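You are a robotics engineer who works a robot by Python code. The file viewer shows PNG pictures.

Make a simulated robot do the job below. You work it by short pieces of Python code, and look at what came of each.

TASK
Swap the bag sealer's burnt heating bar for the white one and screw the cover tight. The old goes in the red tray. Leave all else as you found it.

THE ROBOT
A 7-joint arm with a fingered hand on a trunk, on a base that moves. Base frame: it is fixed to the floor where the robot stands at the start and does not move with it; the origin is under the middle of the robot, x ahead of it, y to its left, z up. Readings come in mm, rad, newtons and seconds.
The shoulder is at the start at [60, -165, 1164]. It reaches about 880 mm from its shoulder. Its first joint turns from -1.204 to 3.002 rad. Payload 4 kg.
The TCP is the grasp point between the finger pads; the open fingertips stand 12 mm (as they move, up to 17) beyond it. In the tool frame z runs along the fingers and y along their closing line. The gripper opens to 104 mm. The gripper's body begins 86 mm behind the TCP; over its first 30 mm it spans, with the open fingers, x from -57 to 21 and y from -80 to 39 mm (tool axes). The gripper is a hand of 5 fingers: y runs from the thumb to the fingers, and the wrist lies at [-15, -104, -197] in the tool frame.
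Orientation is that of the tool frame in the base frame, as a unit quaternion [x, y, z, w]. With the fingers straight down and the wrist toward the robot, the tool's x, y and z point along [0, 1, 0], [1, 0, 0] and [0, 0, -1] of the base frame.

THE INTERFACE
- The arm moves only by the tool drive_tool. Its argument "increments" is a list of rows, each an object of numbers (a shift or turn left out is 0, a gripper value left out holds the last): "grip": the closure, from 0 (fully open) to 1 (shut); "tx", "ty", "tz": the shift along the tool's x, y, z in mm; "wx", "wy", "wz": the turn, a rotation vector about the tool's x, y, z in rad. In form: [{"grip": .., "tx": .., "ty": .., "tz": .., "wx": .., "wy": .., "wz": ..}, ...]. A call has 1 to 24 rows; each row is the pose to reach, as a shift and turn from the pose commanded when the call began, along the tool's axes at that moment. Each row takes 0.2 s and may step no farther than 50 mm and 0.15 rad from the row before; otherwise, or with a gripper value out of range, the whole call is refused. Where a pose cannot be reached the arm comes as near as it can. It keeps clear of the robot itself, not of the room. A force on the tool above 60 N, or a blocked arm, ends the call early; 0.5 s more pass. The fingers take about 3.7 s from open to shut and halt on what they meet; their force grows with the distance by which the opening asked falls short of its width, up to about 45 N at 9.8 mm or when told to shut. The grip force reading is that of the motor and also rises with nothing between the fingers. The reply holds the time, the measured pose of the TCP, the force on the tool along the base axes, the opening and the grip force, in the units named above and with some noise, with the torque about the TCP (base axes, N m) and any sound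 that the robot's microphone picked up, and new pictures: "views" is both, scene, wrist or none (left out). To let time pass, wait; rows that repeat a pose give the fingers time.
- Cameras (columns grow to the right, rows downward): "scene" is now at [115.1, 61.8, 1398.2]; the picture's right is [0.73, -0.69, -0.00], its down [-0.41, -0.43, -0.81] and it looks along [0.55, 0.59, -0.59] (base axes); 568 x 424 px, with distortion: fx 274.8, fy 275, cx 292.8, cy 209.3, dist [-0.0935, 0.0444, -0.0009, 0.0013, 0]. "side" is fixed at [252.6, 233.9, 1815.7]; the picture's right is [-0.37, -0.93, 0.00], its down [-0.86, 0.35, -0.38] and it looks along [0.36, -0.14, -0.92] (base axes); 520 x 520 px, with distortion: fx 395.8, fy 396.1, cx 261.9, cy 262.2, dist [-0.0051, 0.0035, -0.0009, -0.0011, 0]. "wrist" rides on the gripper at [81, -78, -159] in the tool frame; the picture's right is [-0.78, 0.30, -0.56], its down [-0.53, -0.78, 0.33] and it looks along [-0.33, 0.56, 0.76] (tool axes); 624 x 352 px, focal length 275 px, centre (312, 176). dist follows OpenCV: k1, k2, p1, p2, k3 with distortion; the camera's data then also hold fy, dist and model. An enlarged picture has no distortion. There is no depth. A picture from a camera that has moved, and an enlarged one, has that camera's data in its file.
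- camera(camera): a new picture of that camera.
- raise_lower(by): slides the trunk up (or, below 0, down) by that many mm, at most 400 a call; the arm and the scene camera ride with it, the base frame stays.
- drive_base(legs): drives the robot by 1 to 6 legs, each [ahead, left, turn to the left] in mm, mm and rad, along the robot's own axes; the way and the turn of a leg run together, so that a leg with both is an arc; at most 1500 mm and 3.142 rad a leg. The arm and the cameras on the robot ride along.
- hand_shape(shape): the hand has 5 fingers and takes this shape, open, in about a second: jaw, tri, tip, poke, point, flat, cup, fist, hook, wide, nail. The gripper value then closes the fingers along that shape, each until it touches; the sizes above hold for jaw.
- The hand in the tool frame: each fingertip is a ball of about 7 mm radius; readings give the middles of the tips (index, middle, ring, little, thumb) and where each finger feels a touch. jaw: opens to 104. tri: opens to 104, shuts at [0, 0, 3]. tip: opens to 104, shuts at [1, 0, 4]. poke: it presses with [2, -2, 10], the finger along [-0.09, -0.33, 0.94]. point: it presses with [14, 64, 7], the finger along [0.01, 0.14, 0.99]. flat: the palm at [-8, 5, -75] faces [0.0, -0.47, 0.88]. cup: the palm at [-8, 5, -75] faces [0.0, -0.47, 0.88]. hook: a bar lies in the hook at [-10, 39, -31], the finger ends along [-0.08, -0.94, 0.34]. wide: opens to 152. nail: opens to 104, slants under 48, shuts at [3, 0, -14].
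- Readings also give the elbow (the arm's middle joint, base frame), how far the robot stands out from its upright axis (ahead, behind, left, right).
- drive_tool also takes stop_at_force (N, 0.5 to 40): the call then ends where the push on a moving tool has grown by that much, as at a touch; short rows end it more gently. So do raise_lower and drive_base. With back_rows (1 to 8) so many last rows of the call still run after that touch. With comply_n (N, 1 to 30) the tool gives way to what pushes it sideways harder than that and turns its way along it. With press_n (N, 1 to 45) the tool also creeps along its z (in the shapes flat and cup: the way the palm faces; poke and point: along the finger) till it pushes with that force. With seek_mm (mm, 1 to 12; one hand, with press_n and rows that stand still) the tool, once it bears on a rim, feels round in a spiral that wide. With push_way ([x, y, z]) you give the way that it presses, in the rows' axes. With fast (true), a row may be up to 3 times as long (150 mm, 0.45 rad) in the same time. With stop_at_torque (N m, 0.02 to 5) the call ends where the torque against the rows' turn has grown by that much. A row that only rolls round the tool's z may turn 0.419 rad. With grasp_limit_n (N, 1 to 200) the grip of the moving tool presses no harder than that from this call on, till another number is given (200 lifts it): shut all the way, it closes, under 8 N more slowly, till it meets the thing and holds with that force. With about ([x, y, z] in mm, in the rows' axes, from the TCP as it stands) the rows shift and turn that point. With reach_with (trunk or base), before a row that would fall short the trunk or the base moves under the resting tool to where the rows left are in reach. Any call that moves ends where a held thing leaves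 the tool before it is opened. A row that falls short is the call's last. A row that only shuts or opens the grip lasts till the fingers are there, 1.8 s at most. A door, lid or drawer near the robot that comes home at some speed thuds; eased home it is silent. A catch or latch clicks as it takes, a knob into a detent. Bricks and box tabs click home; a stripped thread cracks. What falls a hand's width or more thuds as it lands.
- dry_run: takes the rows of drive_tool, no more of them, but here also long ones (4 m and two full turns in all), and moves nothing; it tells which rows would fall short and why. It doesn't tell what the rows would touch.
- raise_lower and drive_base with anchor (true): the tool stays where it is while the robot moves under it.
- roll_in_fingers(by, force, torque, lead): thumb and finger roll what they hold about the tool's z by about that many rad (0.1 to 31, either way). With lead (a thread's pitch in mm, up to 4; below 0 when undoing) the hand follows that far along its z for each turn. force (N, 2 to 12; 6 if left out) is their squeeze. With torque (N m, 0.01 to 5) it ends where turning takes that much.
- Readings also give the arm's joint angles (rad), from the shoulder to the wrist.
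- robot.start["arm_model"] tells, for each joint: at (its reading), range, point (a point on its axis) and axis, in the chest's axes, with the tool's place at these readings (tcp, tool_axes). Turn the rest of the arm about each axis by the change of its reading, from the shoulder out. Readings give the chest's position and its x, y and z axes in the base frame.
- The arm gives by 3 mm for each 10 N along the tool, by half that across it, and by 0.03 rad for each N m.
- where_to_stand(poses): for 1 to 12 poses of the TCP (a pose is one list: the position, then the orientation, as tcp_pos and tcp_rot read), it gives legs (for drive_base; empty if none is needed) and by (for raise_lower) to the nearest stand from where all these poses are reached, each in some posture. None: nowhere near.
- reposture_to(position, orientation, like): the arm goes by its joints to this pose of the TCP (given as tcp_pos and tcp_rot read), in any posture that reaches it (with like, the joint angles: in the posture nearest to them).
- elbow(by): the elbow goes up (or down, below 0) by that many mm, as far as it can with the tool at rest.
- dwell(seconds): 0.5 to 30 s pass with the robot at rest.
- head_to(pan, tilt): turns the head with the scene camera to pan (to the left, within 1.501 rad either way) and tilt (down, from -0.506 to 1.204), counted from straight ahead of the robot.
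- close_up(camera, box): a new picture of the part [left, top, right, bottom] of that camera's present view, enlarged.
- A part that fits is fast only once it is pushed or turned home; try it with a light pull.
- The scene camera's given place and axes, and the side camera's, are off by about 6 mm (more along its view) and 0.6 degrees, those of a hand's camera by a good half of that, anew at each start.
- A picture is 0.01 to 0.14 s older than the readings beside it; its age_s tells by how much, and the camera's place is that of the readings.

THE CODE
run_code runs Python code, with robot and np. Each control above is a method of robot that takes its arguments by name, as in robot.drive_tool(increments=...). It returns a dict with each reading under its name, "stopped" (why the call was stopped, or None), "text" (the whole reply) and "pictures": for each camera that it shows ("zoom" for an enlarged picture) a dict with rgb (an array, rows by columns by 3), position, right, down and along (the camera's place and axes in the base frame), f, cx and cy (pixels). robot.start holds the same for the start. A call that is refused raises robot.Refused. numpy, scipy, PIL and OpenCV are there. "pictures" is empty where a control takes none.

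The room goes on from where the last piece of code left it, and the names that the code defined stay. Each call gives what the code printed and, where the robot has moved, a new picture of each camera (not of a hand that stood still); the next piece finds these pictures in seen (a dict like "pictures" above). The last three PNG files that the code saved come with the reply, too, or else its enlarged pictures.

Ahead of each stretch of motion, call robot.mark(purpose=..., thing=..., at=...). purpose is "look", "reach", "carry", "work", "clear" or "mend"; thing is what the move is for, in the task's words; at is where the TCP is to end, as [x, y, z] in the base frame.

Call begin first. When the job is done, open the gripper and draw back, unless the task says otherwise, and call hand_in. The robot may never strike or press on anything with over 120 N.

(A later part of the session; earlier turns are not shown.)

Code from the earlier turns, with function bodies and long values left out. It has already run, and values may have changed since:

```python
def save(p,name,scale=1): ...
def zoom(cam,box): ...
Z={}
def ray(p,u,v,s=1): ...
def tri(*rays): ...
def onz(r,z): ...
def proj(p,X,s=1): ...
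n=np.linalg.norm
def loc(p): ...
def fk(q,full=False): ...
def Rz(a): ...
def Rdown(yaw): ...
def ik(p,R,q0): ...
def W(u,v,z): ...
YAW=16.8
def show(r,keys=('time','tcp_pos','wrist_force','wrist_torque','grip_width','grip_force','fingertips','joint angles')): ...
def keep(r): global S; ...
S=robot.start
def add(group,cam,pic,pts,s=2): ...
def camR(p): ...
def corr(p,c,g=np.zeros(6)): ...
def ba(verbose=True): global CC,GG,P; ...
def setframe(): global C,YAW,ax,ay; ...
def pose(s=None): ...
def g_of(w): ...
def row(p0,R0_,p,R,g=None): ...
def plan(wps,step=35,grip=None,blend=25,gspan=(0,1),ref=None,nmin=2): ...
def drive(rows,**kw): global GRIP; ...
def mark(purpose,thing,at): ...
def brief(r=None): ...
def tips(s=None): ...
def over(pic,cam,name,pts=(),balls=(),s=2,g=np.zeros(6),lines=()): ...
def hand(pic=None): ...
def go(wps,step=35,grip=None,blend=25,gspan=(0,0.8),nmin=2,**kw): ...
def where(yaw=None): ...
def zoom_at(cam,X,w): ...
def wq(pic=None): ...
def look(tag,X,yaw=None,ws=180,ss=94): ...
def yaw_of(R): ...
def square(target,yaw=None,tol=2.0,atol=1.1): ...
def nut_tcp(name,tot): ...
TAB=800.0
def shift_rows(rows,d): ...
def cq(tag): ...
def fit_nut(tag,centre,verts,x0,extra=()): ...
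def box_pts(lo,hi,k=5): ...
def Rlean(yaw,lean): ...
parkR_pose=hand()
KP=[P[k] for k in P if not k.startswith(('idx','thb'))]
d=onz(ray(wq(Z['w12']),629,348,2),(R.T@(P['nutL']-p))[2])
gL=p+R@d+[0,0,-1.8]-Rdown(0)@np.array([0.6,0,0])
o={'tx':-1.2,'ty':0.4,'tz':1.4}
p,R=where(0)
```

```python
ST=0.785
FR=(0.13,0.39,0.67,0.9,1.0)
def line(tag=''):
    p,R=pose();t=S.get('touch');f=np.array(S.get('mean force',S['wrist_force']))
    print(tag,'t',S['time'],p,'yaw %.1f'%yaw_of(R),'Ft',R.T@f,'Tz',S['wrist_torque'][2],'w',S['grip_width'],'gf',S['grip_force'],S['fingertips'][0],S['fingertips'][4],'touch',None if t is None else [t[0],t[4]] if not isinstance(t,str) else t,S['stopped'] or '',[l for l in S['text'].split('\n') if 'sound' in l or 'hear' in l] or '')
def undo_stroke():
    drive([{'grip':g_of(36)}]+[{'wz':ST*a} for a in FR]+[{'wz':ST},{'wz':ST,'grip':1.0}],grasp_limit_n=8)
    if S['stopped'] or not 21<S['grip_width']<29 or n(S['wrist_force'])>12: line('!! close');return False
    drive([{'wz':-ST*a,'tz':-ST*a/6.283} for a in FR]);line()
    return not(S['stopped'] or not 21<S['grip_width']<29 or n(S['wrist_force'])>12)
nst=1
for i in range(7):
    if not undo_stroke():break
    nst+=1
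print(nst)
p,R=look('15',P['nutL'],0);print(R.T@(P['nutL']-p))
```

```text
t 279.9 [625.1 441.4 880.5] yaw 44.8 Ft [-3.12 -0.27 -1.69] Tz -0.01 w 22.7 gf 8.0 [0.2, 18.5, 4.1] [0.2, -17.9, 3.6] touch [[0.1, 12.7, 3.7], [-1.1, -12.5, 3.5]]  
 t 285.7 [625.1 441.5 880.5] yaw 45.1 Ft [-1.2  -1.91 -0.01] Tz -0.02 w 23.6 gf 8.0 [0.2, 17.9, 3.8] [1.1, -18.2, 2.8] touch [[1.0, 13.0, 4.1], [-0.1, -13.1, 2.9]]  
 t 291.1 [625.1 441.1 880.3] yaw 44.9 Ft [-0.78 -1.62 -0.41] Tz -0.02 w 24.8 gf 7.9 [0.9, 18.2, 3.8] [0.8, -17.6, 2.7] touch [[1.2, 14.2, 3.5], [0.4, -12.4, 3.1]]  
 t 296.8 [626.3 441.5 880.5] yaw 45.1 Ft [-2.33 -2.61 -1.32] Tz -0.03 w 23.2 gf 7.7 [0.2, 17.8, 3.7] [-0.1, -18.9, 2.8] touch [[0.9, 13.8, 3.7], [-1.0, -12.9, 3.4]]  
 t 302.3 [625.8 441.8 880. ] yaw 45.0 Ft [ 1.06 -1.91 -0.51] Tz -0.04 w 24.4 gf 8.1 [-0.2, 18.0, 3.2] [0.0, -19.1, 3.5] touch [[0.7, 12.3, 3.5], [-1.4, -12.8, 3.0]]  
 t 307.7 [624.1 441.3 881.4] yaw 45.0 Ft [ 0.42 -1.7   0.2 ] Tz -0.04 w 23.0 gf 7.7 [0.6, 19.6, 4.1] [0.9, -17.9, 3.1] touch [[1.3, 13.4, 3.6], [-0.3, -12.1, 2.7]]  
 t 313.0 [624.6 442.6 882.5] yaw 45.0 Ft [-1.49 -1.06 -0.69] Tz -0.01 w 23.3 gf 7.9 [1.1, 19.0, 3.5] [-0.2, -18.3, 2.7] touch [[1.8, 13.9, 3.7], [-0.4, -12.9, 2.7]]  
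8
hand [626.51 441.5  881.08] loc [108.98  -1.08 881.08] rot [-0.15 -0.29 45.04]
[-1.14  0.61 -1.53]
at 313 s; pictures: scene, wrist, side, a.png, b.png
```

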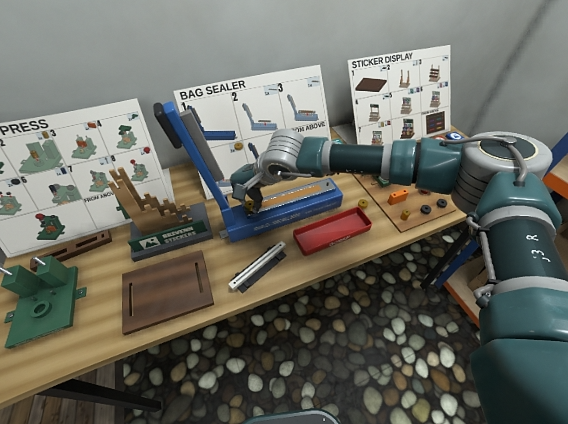

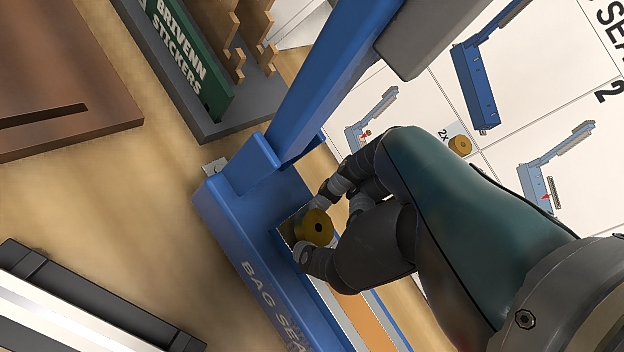

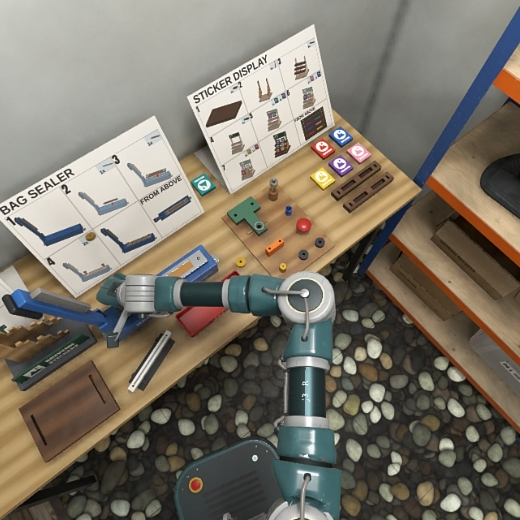

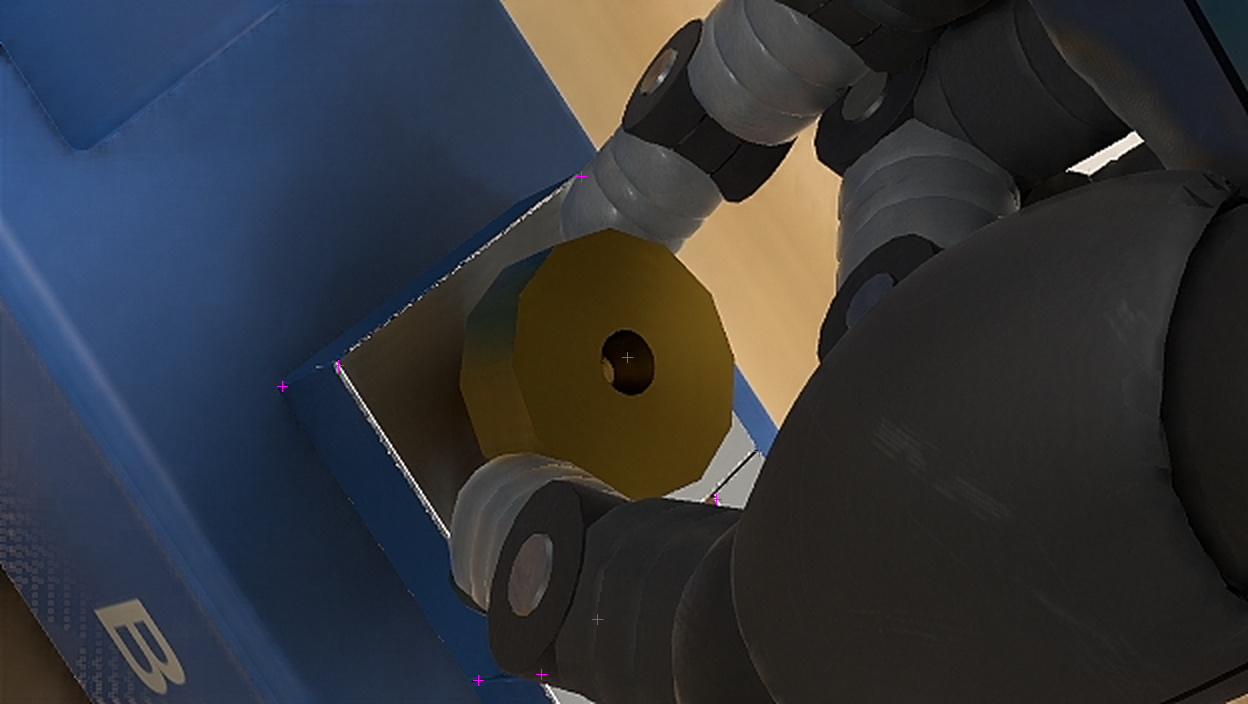

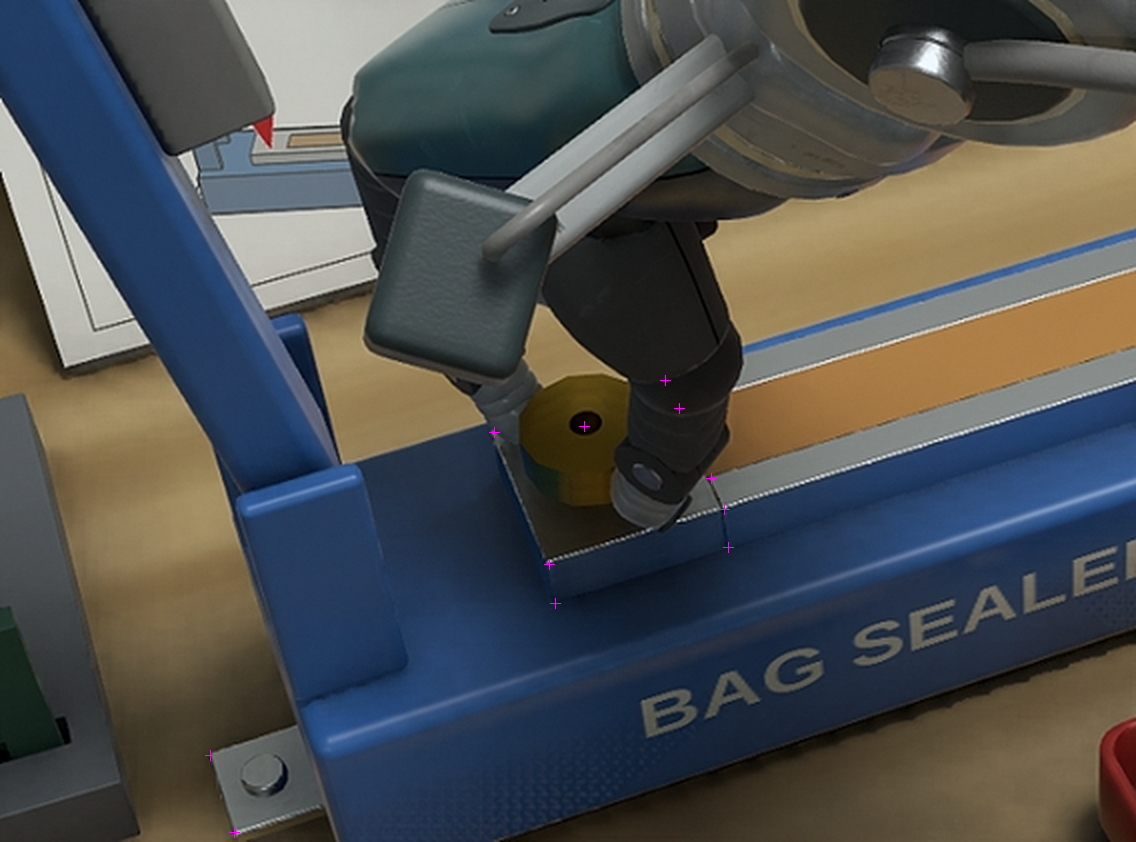

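```python
for i in range(14):
    if not undo_stroke():break
    nst+=1
print(nst,S['joint angles'])
p,R=look('16',P['nutL'],0);print(R.T@(P['nutL']-p))
```

```text
t 318.5 [625.6 442.3 881.5] yaw 45.1 Ft [ 0.   -1.27 -0.3 ] Tz -0.03 w 21.9 gf 7.8 [0.2, 18.5, 4.4] [0.6, -19.8, 2.6] touch [[1.5, 13.2, 3.9], [-0.9, -12.5, 3.1]]  
 t 324.0 [625.2 441.7 882. ] yaw 45.0 Ft [-0.14 -0.14  0.4 ] Tz -0.05 w 21.9 gf 8.1 [0.2, 18.5, 4.4] [0.8, -17.7, 3.4] touch [[0.8, 14.7, 4.0], [-0.1, -12.7, 3.0]]  
 t 329.6 [625.4 442.2 881.6] yaw 44.7 Ft [-1.35 -1.06  0.3 ] Tz -0.03 w 23.9 gf 8.3 [1.9, 17.6, 3.5] [0.2, -18.7, 2.8] touch [[0.4, 13.9, 3.5], [-1.9, -12.9, 3.5]]  
 t 335.4 [625.8 442.3 881.2] yaw 45.1 Ft [-0.42  0.01 -1.8 ] Tz -0.03 w 24.1 gf 8.2 [-0.3, 17.4, 3.5] [-0.1, -17.6, 3.6] touch [[1.9, 12.8, 3.7], [-1.0, -12.6, 3.2]]  
 t 341.0 [626.4 441.  882.3] yaw 45.1 Ft [-0.42 -2.4  -0.01] Tz -0.05 w 21.1 gf 8.0 [0.5, 17.4, 4.3] [-0.2, -19.7, 2.1] touch [[0.4, 13.5, 3.4], [-0.4, -12.2, 2.6]]  
!! close t 345.2 [626.1 442.2 881. ] yaw -0.0 Ft [ 0.21  0.87 -0.06] Tz 0.01 w 20.9 gf 7.9 [0.5, 17.4, 4.3] [-0.6, -18.2, 1.8] touch [[0.7, 14.6, 4.4], [0.0, -12.3, 2.4]]  
13 [1.518, 0.389, -1.765, 1.696, -2.318, 1.251, -1.639]
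hand [627.49 442.02 881.15] loc [109.21   0.01 881.15] rot [ 0.48 -0.35  0.16]
[-0.89  0.27 -1.47]
at 345 s; pictures: scene, wrist, side, a.png, b.png
```

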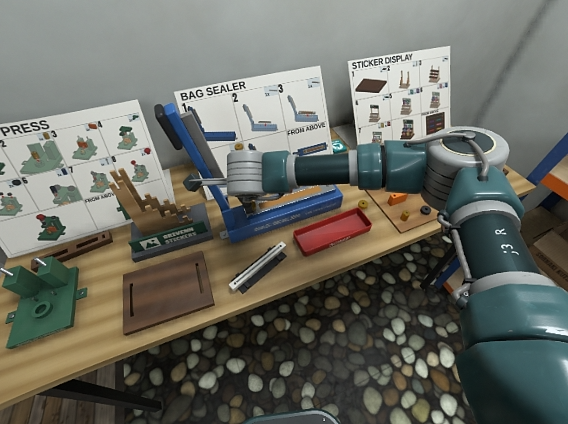

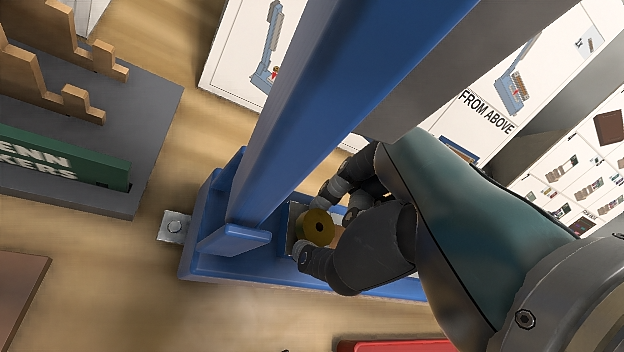

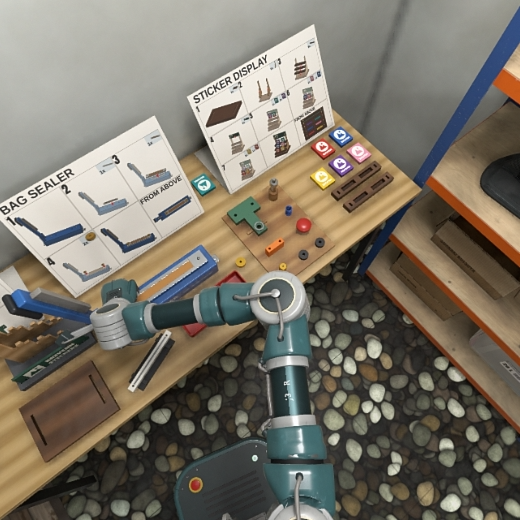

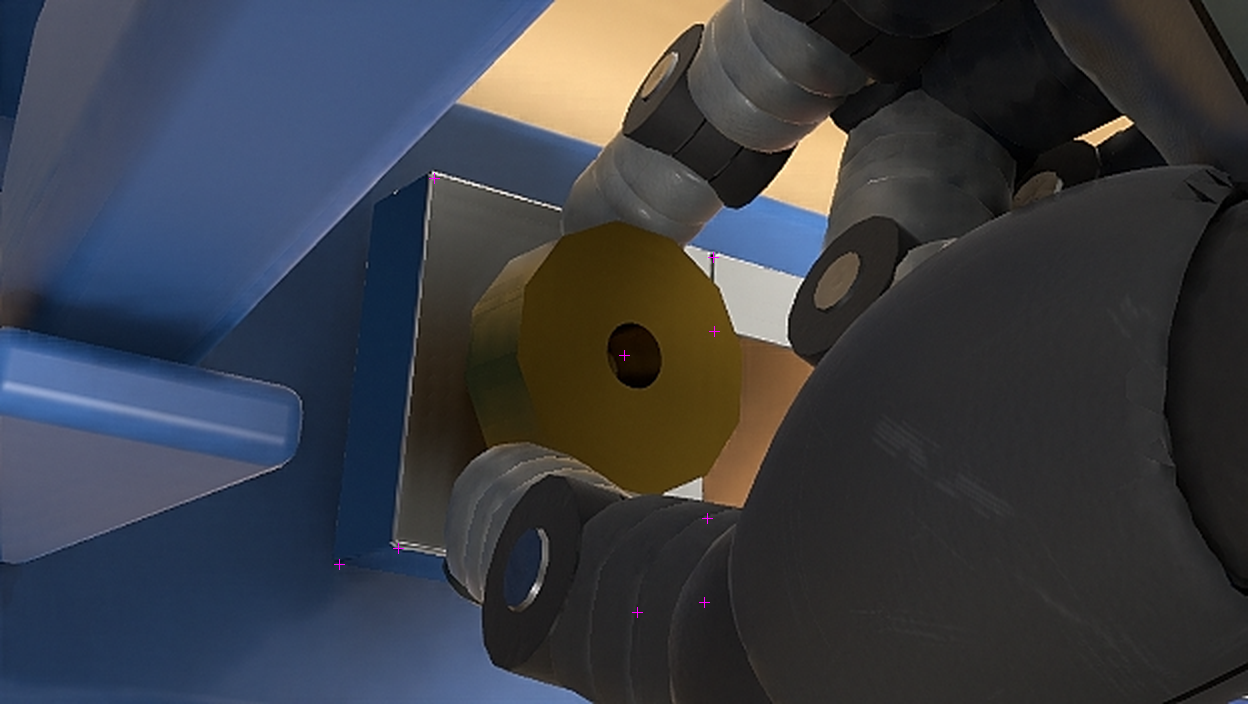

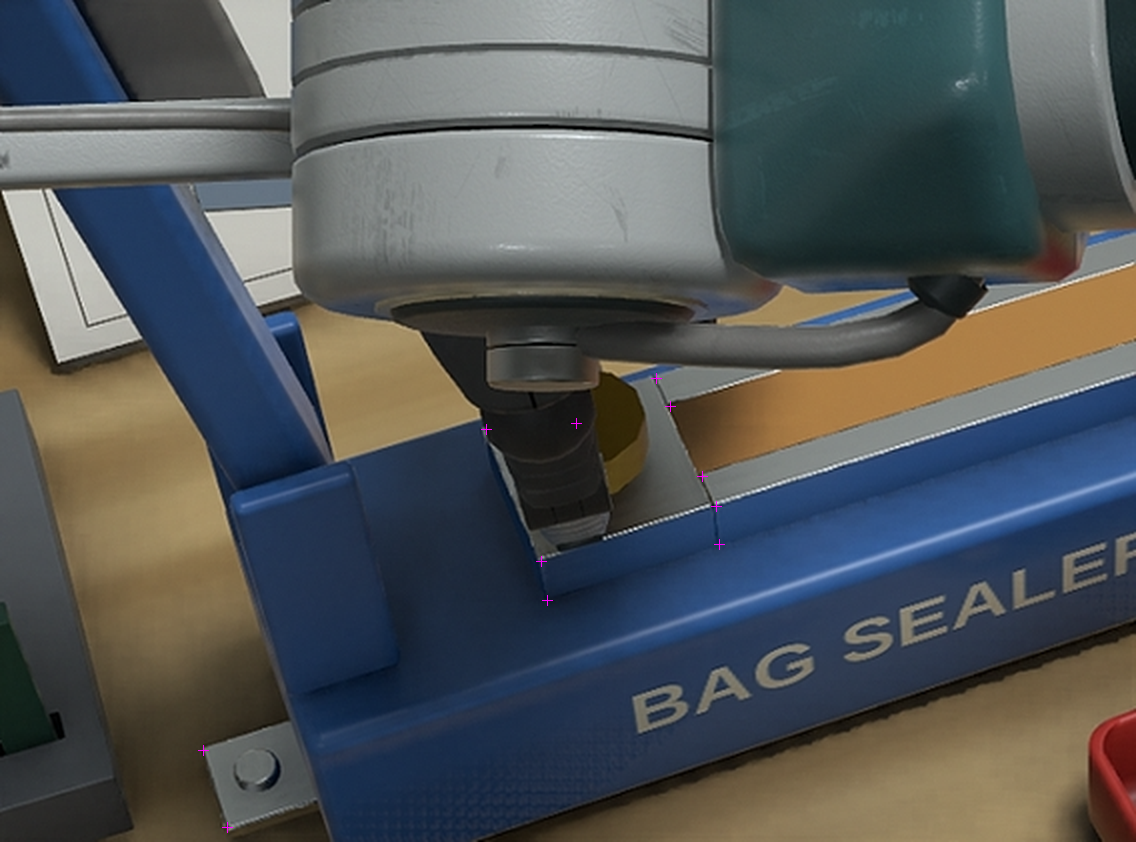

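```python
def held(lo=32,hi=42,fmax=12):
    sep=n(np.array(S['fingertips'][0])-S['fingertips'][4])
    return (not S['stopped']) and lo<sep<hi and n(S['wrist_force'])<fmax
def undo_stroke():
    drive([{'grip':g_of(36)}]+[{'wz':ST*a} for a in FR]+[{'wz':ST},{'wz':ST,'grip':1.0}],grasp_limit_n=8)
    if not held(): line('!! close');return False
    drive([{'wz':-ST*a,'tz':-ST*a/6.283} for a in FR]);line()
    return held()
drive([{'wz':-ST*a,'tz':-0.4*a} for a in FR]);line();nst+=1
while nst<34:
    if not undo_stroke():break
    nst+=1
print(nst,S['joint angles'])
p,R=look('17',P['nutL'],0);print(R.T@(P['nutL']-p))
```

```text
t 346.7 [625.8 441.9 881.3] yaw 45.1 Ft [ 0.85 -1.    0.79] Tz -0.03 w 20.1 gf 7.9 [0.0, 17.3, 3.3] [-0.3, -18.0, 3.3] touch [[0.2, 13.2, 4.4], [-0.2, -12.8, 2.7]]  
 t 352.4 [625.7 442.4 881.4] yaw 45.2 Ft [-2.12 -0.57 -1.1 ] Tz -0.02 w 19.0 gf 7.7 [0.0, 16.9, 4.2] [0.4, -18.5, 3.0] touch [[0.7, 12.6, 3.5], [0.2, -13.2, 2.5]]  
 t 358.0 [625.9 441.5 882.1] yaw 45.2 Ft [-0.07 -0.07  0.2 ] Tz -0.04 w 23.1 gf 7.5 [-0.1, 19.6, 3.9] [-0.4, -18.8, 2.4] touch [[1.5, 13.4, 4.7], [0.1, -11.6, 2.5]]  
 t 363.4 [626.8 440.3 882.6] yaw 45.1 Ft [-0.28 -2.54 -0.52] Tz -0.04 w 21.1 gf 7.8 [-0.2, 17.1, 3.3] [1.6, -19.0, 2.5] touch [[0.8, 13.3, 4.2], [-0.1, -13.6, 2.5]]  
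 t 368.8 [625.8 442.2 883.7] yaw 45.0 Ft [-0.   -1.84  0.09] Tz -0.04 w 21.3 gf 7.9 [0.3, 17.6, 4.2] [0.0, -19.1, 3.5] touch [[0.6, 12.3, 4.4], [-0.7, -13.0, 2.9]]  
 t 374.3 [625.8 442.5 882.8] yaw 45.1 Ft [-0.64 -0.07  0.1 ] Tz -0.02 w 20.8 gf 8.4 [0.3, 16.2, 4.2] [-0.7, -18.8, 2.9] touch [[0.7, 12.9, 3.4], [-0.9, -14.2, 2.6]]  
 t 379.9 [624.3 440.7 883.6] yaw 45.1 Ft [-1.06 -2.19 -0.6 ] Tz 0.0 w 23.7 gf 8.0 [0.2, 19.8, 3.1] [0.1, -16.9, 2.8] touch [[1.0, 15.1, 2.8], [-0.9, -11.9, 2.7]]  
 t 385.4 [625.1 440.4 882.5] yaw 45.0 Ft [-0.49 -1.77  0.6 ] Tz -0.01 w 22.1 gf 7.7 [0.3, 19.3, 3.8] [1.0, -18.5, 3.0] touch [[0.9, 14.1, 3.8], [1.1, -12.1, 2.6]]  
 t 390.8 [627.1 442.  882.9] yaw 45.2 Ft [-0.56 -2.54 -0.51] Tz -0.06 w 19.9 gf 7.7 [0.8, 17.1, 4.2] [1.3, -19.1, 3.3] touch [[2.8, 13.2, 3.6], [-0.4, -13.6, 3.0]]  
 t 396.2 [624.9 442.8 884.7] yaw 44.7 Ft [-0.35  0.21 -0.2 ] Tz -0.06 w 22.1 gf 8.5 [-0.7, 17.0, 4.2] [-0.6, -18.8, 3.5] touch [[1.6, 12.4, 3.6], [-0.5, -14.3, 2.6]]  
 t 401.8 [626.2 442.4 883.8] yaw 45.1 Ft [-0.28 -0.7  -1.1 ] Tz -0.05 w 19.4 gf 8.0 [0.8, 16.7, 3.9] [-0.6, -18.8, 3.5] touch [[0.9, 11.7, 4.0], [-1.2, -14.1, 3.4]]  
 t 407.4 [624.8 441.7 883.2] yaw 44.7 Ft [-0.36 -0.63 -0.3 ] Tz -0.05 w 21.4 gf 7.7 [0.1, 17.5, 4.6] [-0.1, -18.9, 3.8] touch [[0.7, 12.8, 3.7], [-1.3, -13.1, 2.5]]  
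 t 412.7 [626.  441.6 882.8] yaw 44.8 Ft [-0.49  0.64  1.  ] Tz 0.0 w 20.2 gf 7.9 [0.0, 17.3, 4.1] [0.5, -19.3, 3.0] touch [[0.9, 12.9, 3.7], [-0.6, -13.8, 3.3]]  
 t 418.3 [625.1 441.3 883.2] yaw 45.1 Ft [-1.27 -0.71  0.4 ] Tz -0.03 w 21.1 gf 8.2 [0.1, 18.7, 4.3] [-0.2, -19.4, 3.1] touch [[1.4, 13.5, 3.7], [-0.9, -12.7, 2.7]]  
 t 424.0 [625.9 441.  883.2] yaw 45.1 Ft [ 0.63 -2.61 -1.52] Tz -0.07 w 18.9 gf 8.3 [-0.5, 17.8, 4.7] [0.2, -17.9, 3.5] touch [[1.5, 12.9, 3.7], [-0.2, -13.7, 3.1]]  
 t 429.9 [625.9 439.8 884.6] yaw 45.0 Ft [-1.84 -2.55  0.39] Tz -0.02 w 25.0 gf 8.2 [0.6, 18.8, 3.7] [-0.7, -18.2, 2.0] touch [[1.2, 13.7, 2.8], [-1.1, -12.8, 3.3]]  
 t 436.1 [625.  439.9 884.1] yaw 45.0 Ft [ 0.71 -4.25  0.57] Tz -0.03 w 24.3 gf 7.8 [0.7, 18.5, 3.0] [-0.1, -17.2, 3.4] touch [[1.0, 14.3, 3.4], [0.1, -12.2, 3.0]]  
 t 442.0 [625.2 440.1 884.8] yaw 45.0 Ft [-0.78 -2.19 -0.91] Tz -0.05 w 23.2 gf 8.3 [1.1, 19.9, 3.7] [0.6, -17.8, 2.9] touch [[1.2, 13.6, 4.5], [0.4, -13.3, 2.6]]  
 t 447.5 [623.3 444.  882.2] yaw 45.1 Ft [ 2.97 -2.4   0.17] Tz -0.05 w 23.3 gf 7.8 [-0.1, 15.7, 2.1] [1.8, -17.9, 2.9] touch [[-2.2, 12.2, 2.1], [0.2, -13.0, 3.4]]  
 t 453.9 [624.6 441.9 883.7] yaw 45.0 Ft [ 3.04 -2.62 -0.53] Tz 0.0 w 22.6 gf 8.0 [0.2, 18.4, 4.2] [1.1, -17.4, 3.0] touch [[-1.0, 13.4, 2.6], [-1.4, -13.7, 2.9]]  
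 t 459.5 [625.5 442.2 884.2] yaw 44.8 Ft [-0.01 -1.98  0.49] Tz -0.04 w 23.7 gf 8.5 [-0.1, 19.7, 3.9] [-0.4, -18.1, 2.9] touch [[0.0, 14.9, 3.9], [-1.4, -12.3, 3.2]]  
34 [1.745, 0.459, -2.063, 1.63, -1.805, 0.559, -2.562]
hand [626.34 441.4  883.39] loc [108.93  -1.26 883.39] rot [ 0.13 -0.14 44.98]
[-1.19  0.79  0.77]
at 459 s; pictures: scene, wrist, side, a.png, b.png
```

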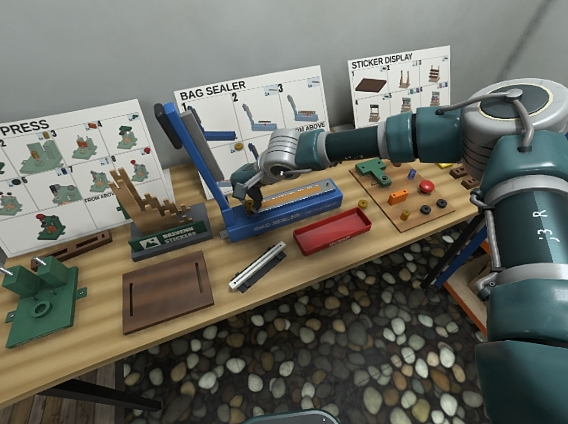

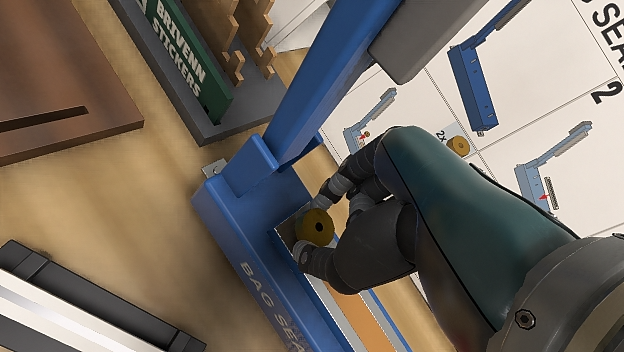

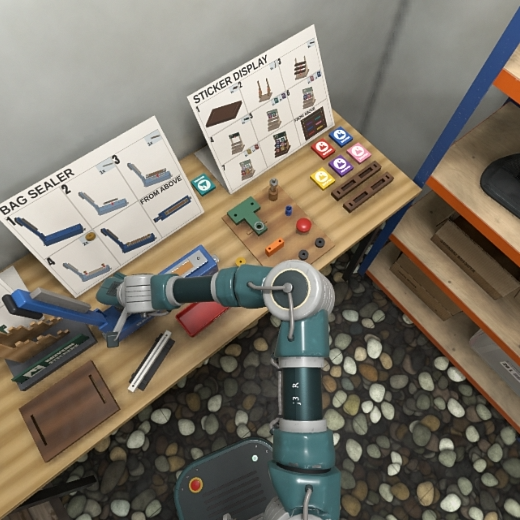

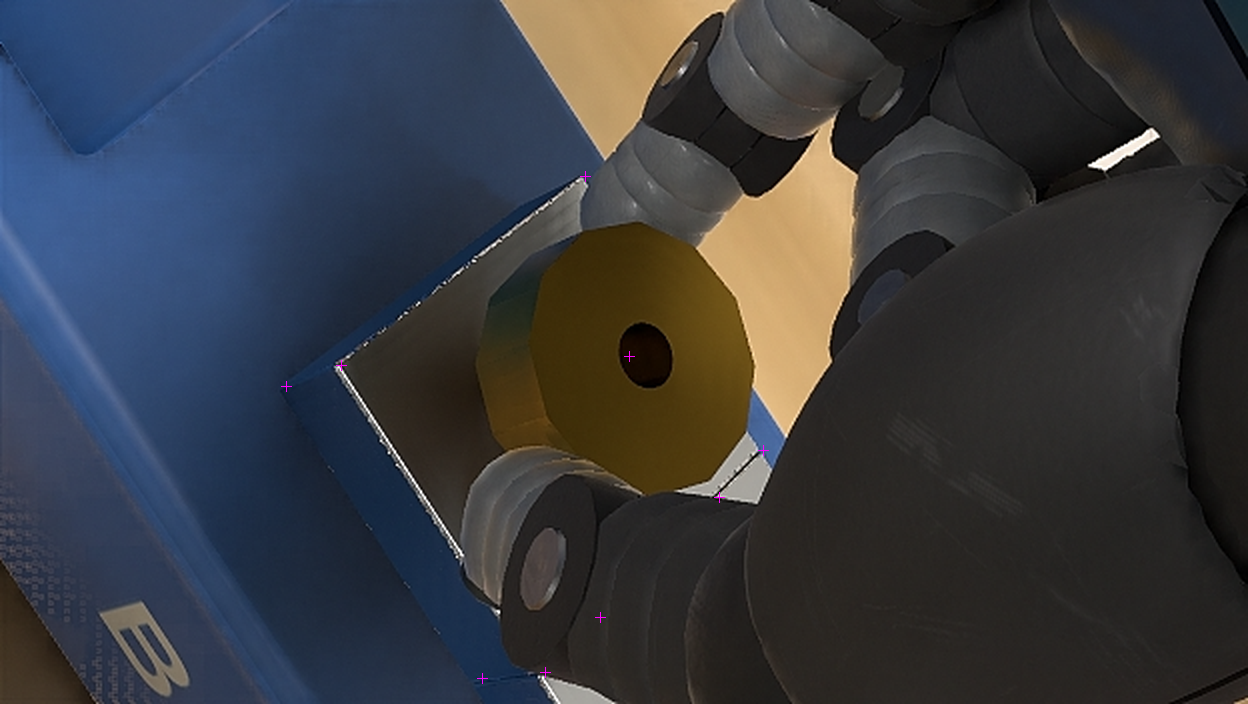

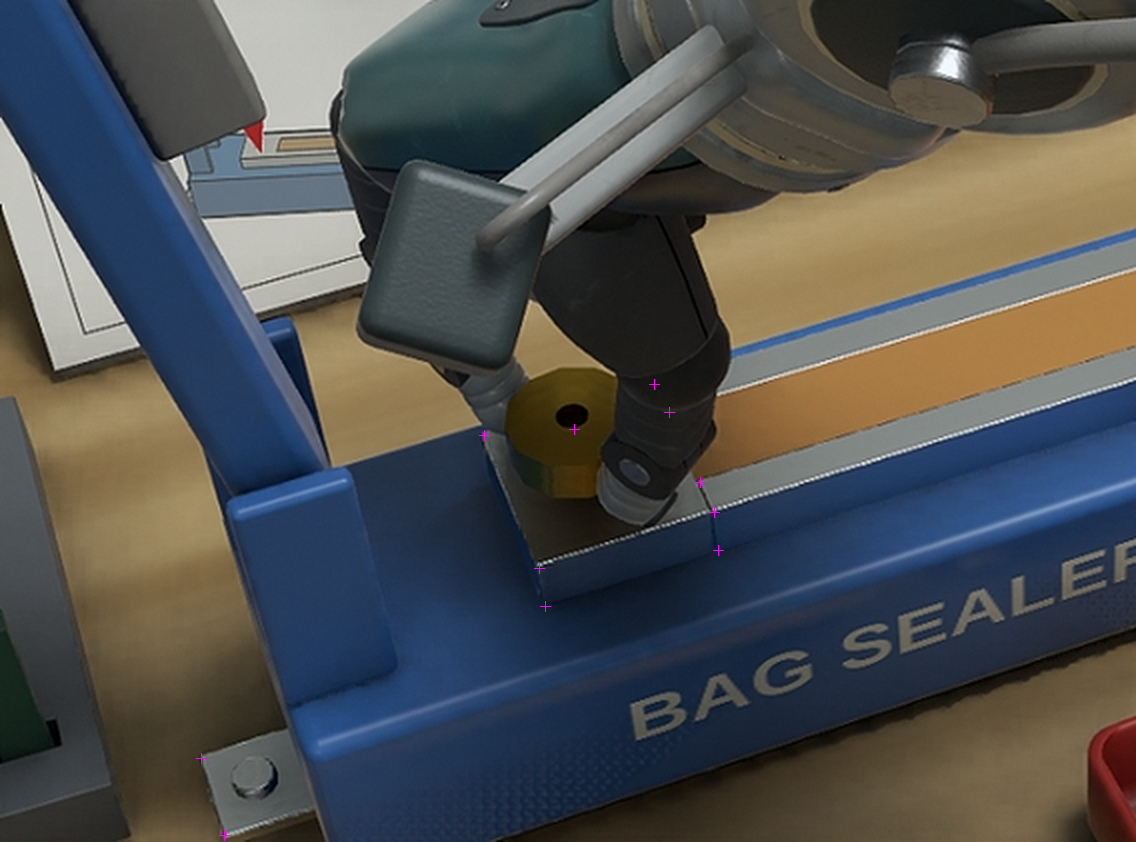

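```python
while nst<39:
    if not undo_stroke():break
    nst+=1
print(nst,S['joint angles'])
if nst==39:
    r=drive([{'tz':-z} for z in (1,2,3.5,5,7,9.5,12)],stop_at_force=4);brief()
p,R=look('18',P['nutL'],0);print(R.T@(P['nutL']-p))
```

```text
t 465.0 [625.  439.9 883.8] yaw 45.1 Ft [-0.92 -2.76 -0.01] Tz -0.03 w 22.9 gf 7.9 [-0.1, 18.5, 3.8] [-0.9, -18.1, 2.7] touch [[1.0, 14.4, 3.8], [-2.6, -13.4, 3.1]]  
 t 470.4 [626.  441.2 883.1] yaw 45.0 Ft [-0.14 -1.83 -0.81] Tz 0.01 w 23.2 gf 8.4 [0.8, 17.4, 4.1] [-0.4, -18.0, 3.8] touch [[1.6, 14.2, 4.3], [-0.2, -13.2, 3.6]]  
 t 475.8 [625.4 442.2 885.4] yaw 45.0 Ft [ 0.07 -1.07  0.39] Tz 0.03 w 22.7 gf 7.7 [0.8, 17.4, 4.1] [-0.4, -18.0, 3.8] touch [[0.0, 13.8, 3.9], [0.1, -13.1, 3.0]]  
 t 481.3 [625.7 441.1 885.1] yaw 45.0 Ft [-1.7  -0.99  0.4 ] Tz 0.02 w 22.8 gf 8.3 [0.8, 17.4, 4.1] [-1.0, -17.9, 2.7] touch [[0.5, 13.0, 3.7], [-0.6, -13.0, 3.0]]  
 t 487.0 [627.2 442.2 884.5] yaw 44.8 Ft [ 0.56 -1.84  0.38] Tz -0.01 w 20.5 gf 7.9 [1.2, 17.9, 4.7] [-0.1, -19.3, 3.5] touch [[1.0, 12.5, 4.0], [0.4, -14.4, 3.6]]  
39 [1.813, 0.422, -2.155, 1.628, -1.761, 0.494, -2.536]
time: 488.8
tcp_pos: [626.6, 441.8, 896.6]
tcp_rot: [0.384, 0.923, 0.003, 0.004]
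wrist_force: [1.0, 0.2, -0.5]
wrist_torque: [0.01, -0.03, 0.0]
grip_width: 20.5
grip_force: 7.7
fingertips: [[1.2, 17.9, 4.7], [-8.1, -2.6, -58.4], [-24.9, -4.1, -65.6], [-37.0, -4.7, -71.1], [-0.1, -19.3, 3.5]]
touch: [[1.0, 12.7, 4.2], -, -, -, [0.4, -12.9, 3.1]]
joint angles: [1.834, 0.429, -2.143, 1.637, -1.731, 0.511, -2.555]
joints allow a turn about the tool's z of: [3.142, 0.0]
chest position: [41.5, 402.5, 1162.9]
  local [109.24  -0.91 896.6 ] rot err [ 0.   -0.58 28.36] F tool [-0.56  0.85  0.51]
hand [628.63 442.11 896.42] loc [108.97   1.13 896.42] rot [-0.02 -0.48 44.9 ]
[-0.03 -1.43 13.79]
at 489 s; pictures: scene, wrist, side, a.png, b.png
```

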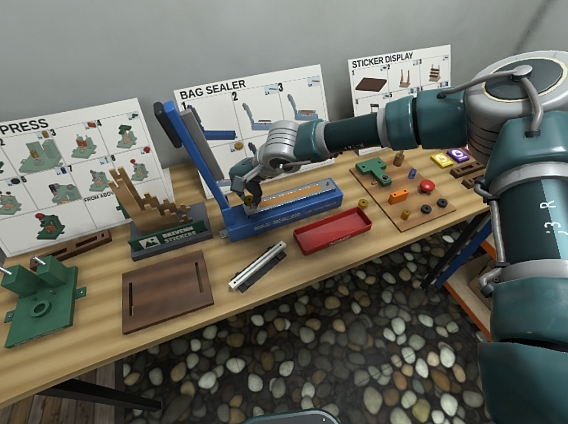

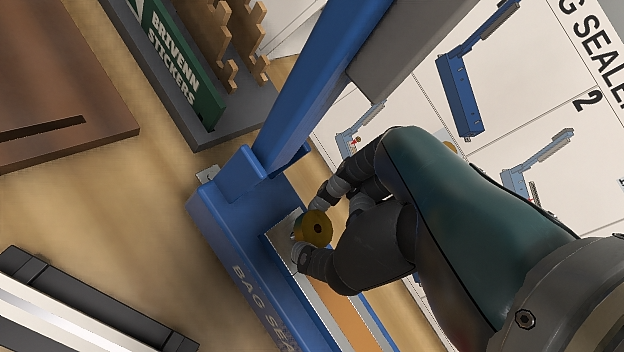

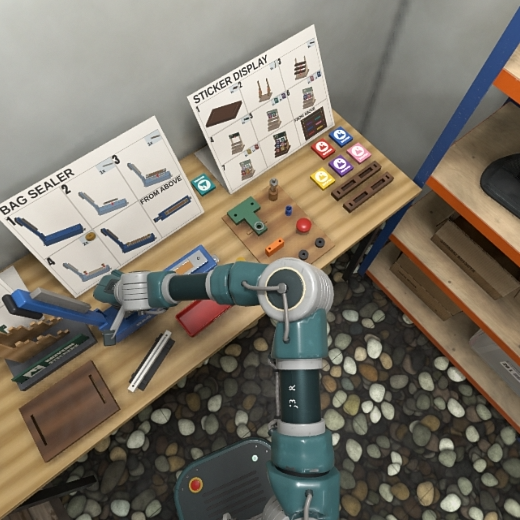

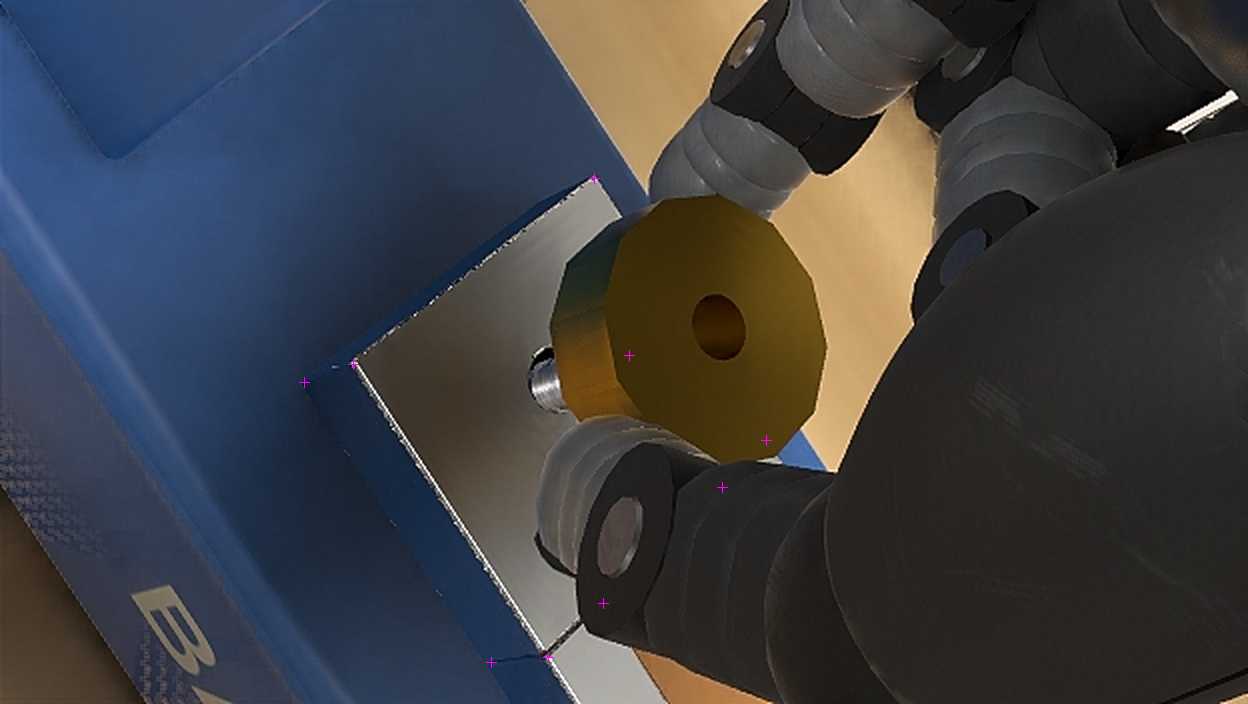

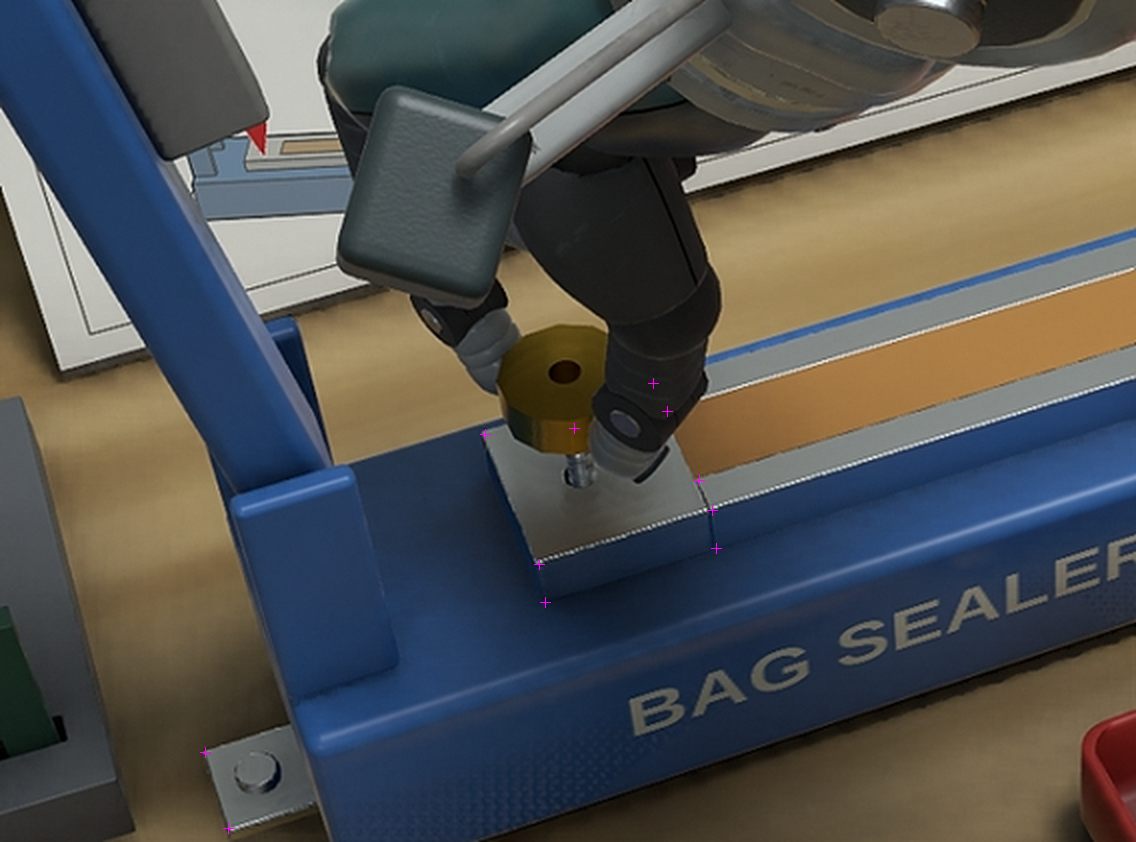

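```python
parkL=W(-200,-135,TAB+12)
mark('carry','left cover nut',parkL)
p,R=hand()
rows=plan([(p+[0,0,22],None),(W(40,-35,922),Rdown(32)),(W(-190,-130,885),Rdown(8)),(parkL+[0,0,10],None)],step=42,blend=35,ref=(p,R))
t=robot.dry_run(increments=rows)['text'];print(len(rows),t)
if t.startswith('every'):
    r=drive(rows);brief();p,R=where(0)
    h=p[2]-811.5
    r=drive([{'tz':z} for z in (h*0.4,h*0.7,h-1.5,h,h+1.5,h+3,h+4.5)],stop_at_force=2.5);brief()
    p,R=look('19',pose()[0],0)
```

```text
12 every row is in reach
fingertips at the last pose, as now bent (base frame): [[600.0, 110.0, 819.0], [582.0, 98.0, 881.0], [583.0, 81.0, 889.0], [583.0, 69.0, 894.0], [564.0, 104.0, 820.0]]
time: 492.3
tcp_pos: [583.0, 107.5, 822.4]
tcp_rot: [0.656, 0.755, -0.001, -0.002]
wrist_force: [-1.0, 0.0, 0.3]
wrist_torque: [0.02, 0.01, -0.01]
grip_width: 20.5
grip_force: 8.0
fingertips: [[1.2, 17.9, 4.7], [-8.1, -2.6, -58.4], [-24.9, -4.1, -65.6], [-37.0, -4.7, -71.1], [-0.1, -19.3, 3.5]]
touch: [[0.5, 13.7, 4.3], -, -, -, [0.3, -12.5, 3.1]]
joint angles: [1.693, 1.194, -2.159, 1.822, -2.19, 0.586, -2.271]
joints allow a turn about the tool's z of: [5.76, -0.175]
chest position: [40.8, 399.7, 1163.1]
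  local [-199.   -137.46  822.4 ] rot err [ 0.05  0.25 -8.44] F tool [ 0.14 -0.99 -0.3 ]
hand [582.94 107.1  823.12] loc [-199.36 -137.62  823.12] rot [0.21 0.29 8.1 ]
time: 494.0
tcp_pos: [584.8, 106.4, 812.8]
tcp_rot: [0.656, 0.755, 0.0, -0.002]
wrist_force: [-0.3, -0.1, -0.4]
wrist_torque: [0.02, 0.02, -0.01]
grip_width: 20.5
grip_force: 8.1
fingertips: [[1.2, 17.9, 4.7], [-8.1, -2.6, -58.4], [-24.9, -4.1, -65.6], [-37.0, -4.7, -71.1], [-0.1, -19.3, 3.5]]
touch: [[1.3, 12.1, 5.4], -, -, -, [-0.2, -13.0, 3.8]]
joint angles: [1.63, 1.189, -2.112, 1.796, -2.208, 0.576, -2.272]
joints allow a turn about the tool's z of: [5.76, -0.175]
chest position: [41.1, 399.6, 1164.0]
stopped in row 6: the force on the tool changed by as much as was asked; the commanded pose now lies on the row's line, as far along as the tool got
  local [-200.56 -136.04  812.8 ] rot err [ 0.14  0.18 -8.44] F tool [-0.06 -0.31  0.4 ]
hand [586.95 105.48 812.35] loc [-202.05 -134.24  812.35] rot [0.25 0.24 8.07]
at 494 s; pictures: scene, wrist, side, a.png, b.png
```

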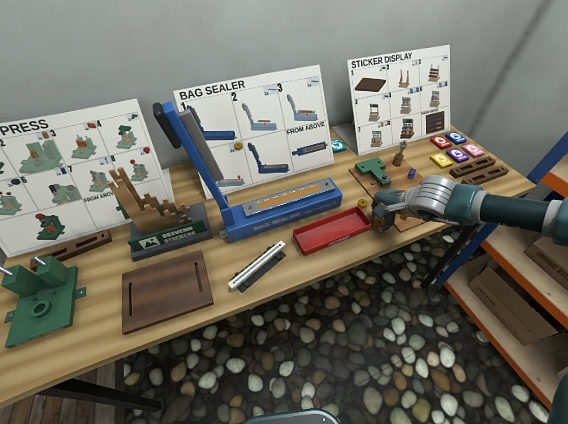

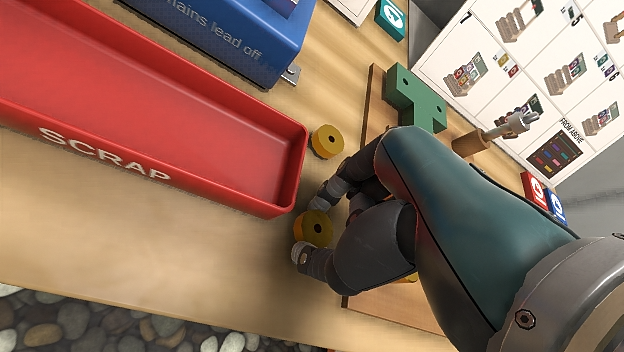

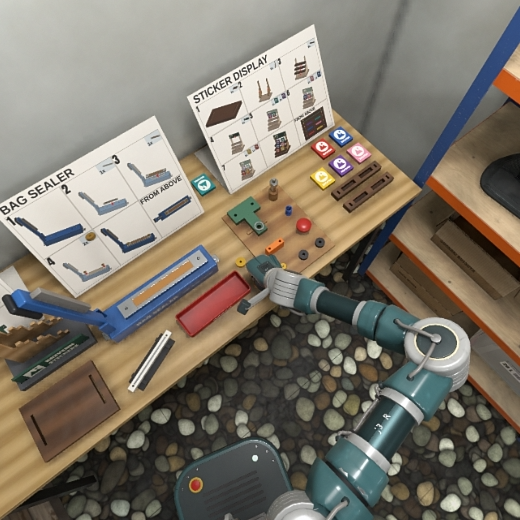

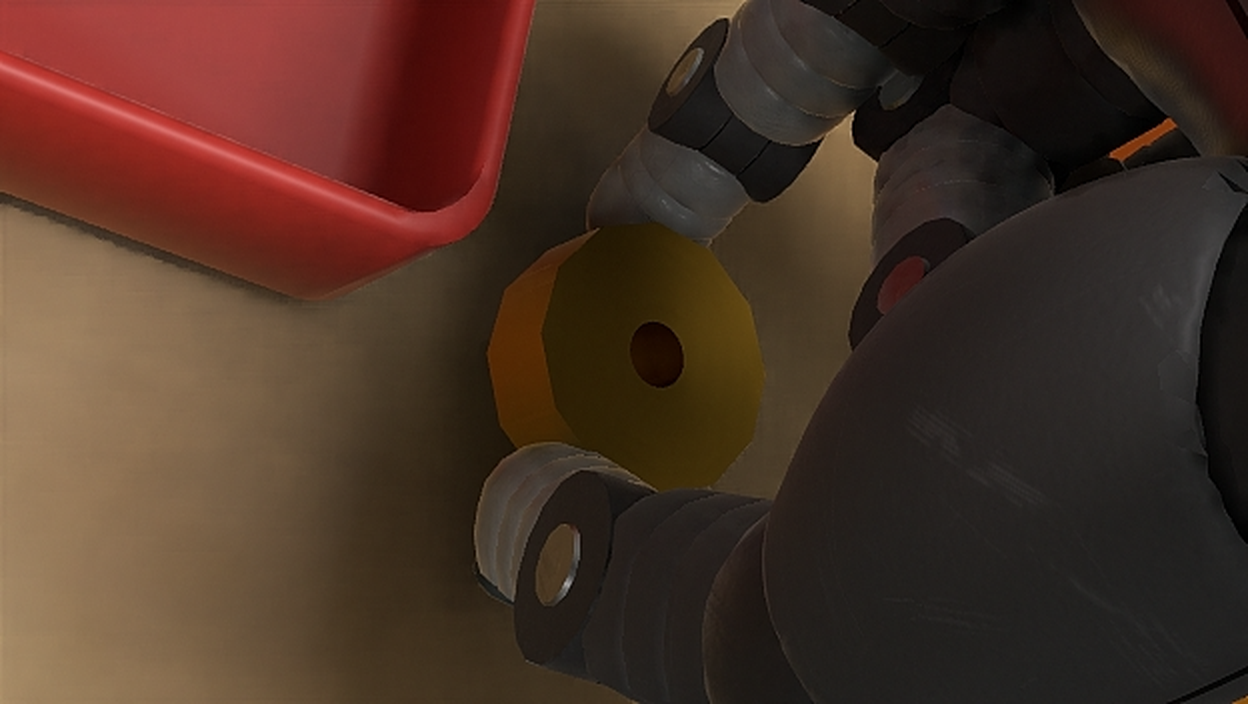

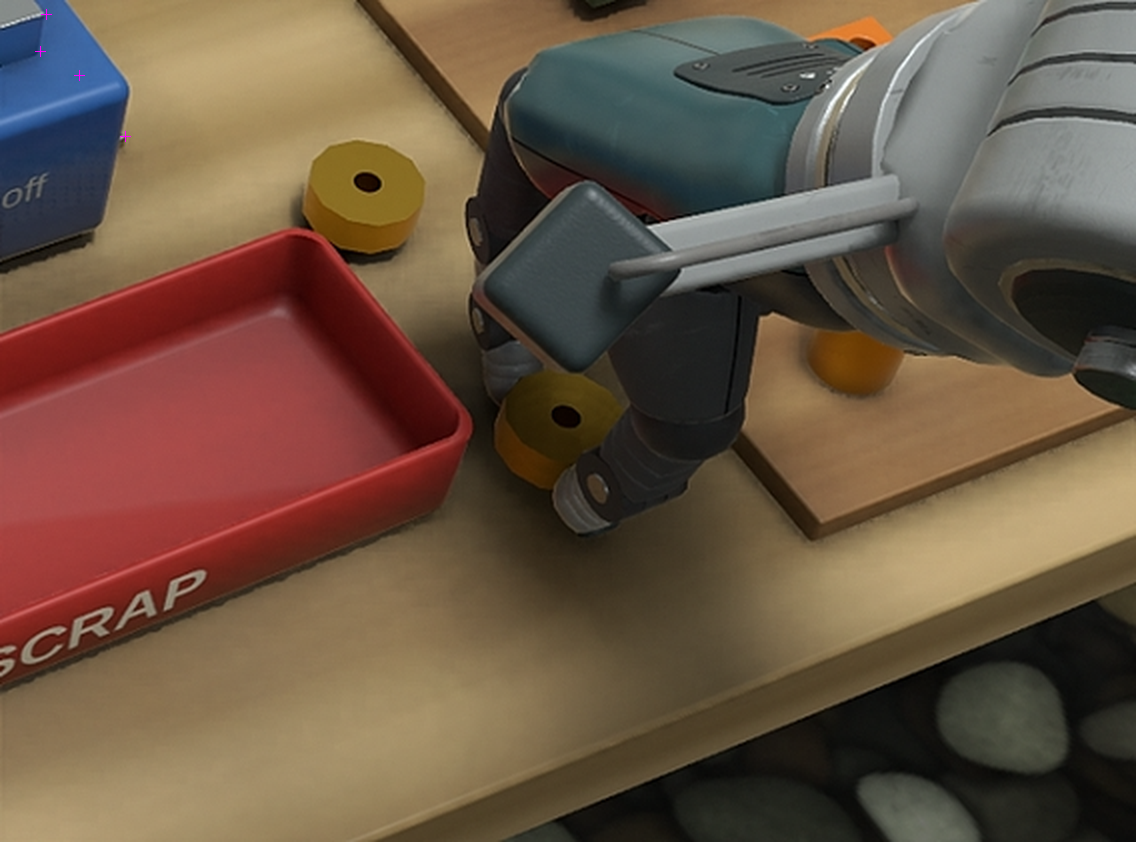

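```python
parkL_pose=hand();p,R=parkL_pose
mark('clear','left cover nut',W(-190,-128,880))
r=drive([{'grip':g_of(42)}]+plan([(p+[0,0,35],None),(W(-190,-128,880),None)],step=30,ref=(p,R)))
gC=W(0,0,867.5)
mark('reach','cover',gC)
r=keep(robot.hand_shape(shape='tri'));GRIP=0.0;print(S['fingertips'])
r=go([(W(-110,-70,925),Rdown(13)),(gC+[0,0,55],Rdown(YAW)),(gC+[0,0,25],None)],step=30,grip=g_of(56),gspan=(0,0.7),blend=40);brief()
p,R=look('20',gC,None,ws=300,ss=130)
Z['si20']=zoom_at('side',W(-200,-95,812),87);Z['s20n']=zoom_at('scene',W(-200,-95,812),70);save(Z['si20'],'c.png',2)
```

```text
[[8.4, 58.2, 3.0], [-8.4, 55.4, 3.9], [-24.8, -6.7, -54.9], [-37.3, -7.9, -61.7], [-0.7, -58.6, 0.9]]
time: 500.9
tcp_pos: [657.2, 338.3, 892.2]
tcp_rot: [0.599, 0.8, -0.002, 0.002]
wrist_force: [0.0, 0.5, -0.6]
wrist_torque: [0.01, -0.06, -0.03]
grip_width: 55.2
grip_force: 0.1
fingertips: [[9.3, 35.4, 4.2], [-9.4, 34.7, 3.3], [-24.8, -6.7, -54.9], [-36.0, -8.0, -61.5], [-0.4, -36.1, 3.1]]
joint angles: [1.7, 0.642, -1.969, 1.686, -2.091, 0.822, -2.1]
joints allow a turn about the tool's z of: [2.793, -0.349]
chest position: [41.6, 400.6, 1163.4]
  local [  1.32  -0.89 892.2 ] rot err [-0.32 -0.05 -0.11] F tool [0.48 0.14 0.6 ]
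hand [659.53 338.83 892.  ] loc [  1.17   1.49 892.  ] rot [-0.16 -0.17 -0.07]
at 501 s; pictures: scene, wrist, side, a.png, b.png, c.png
```

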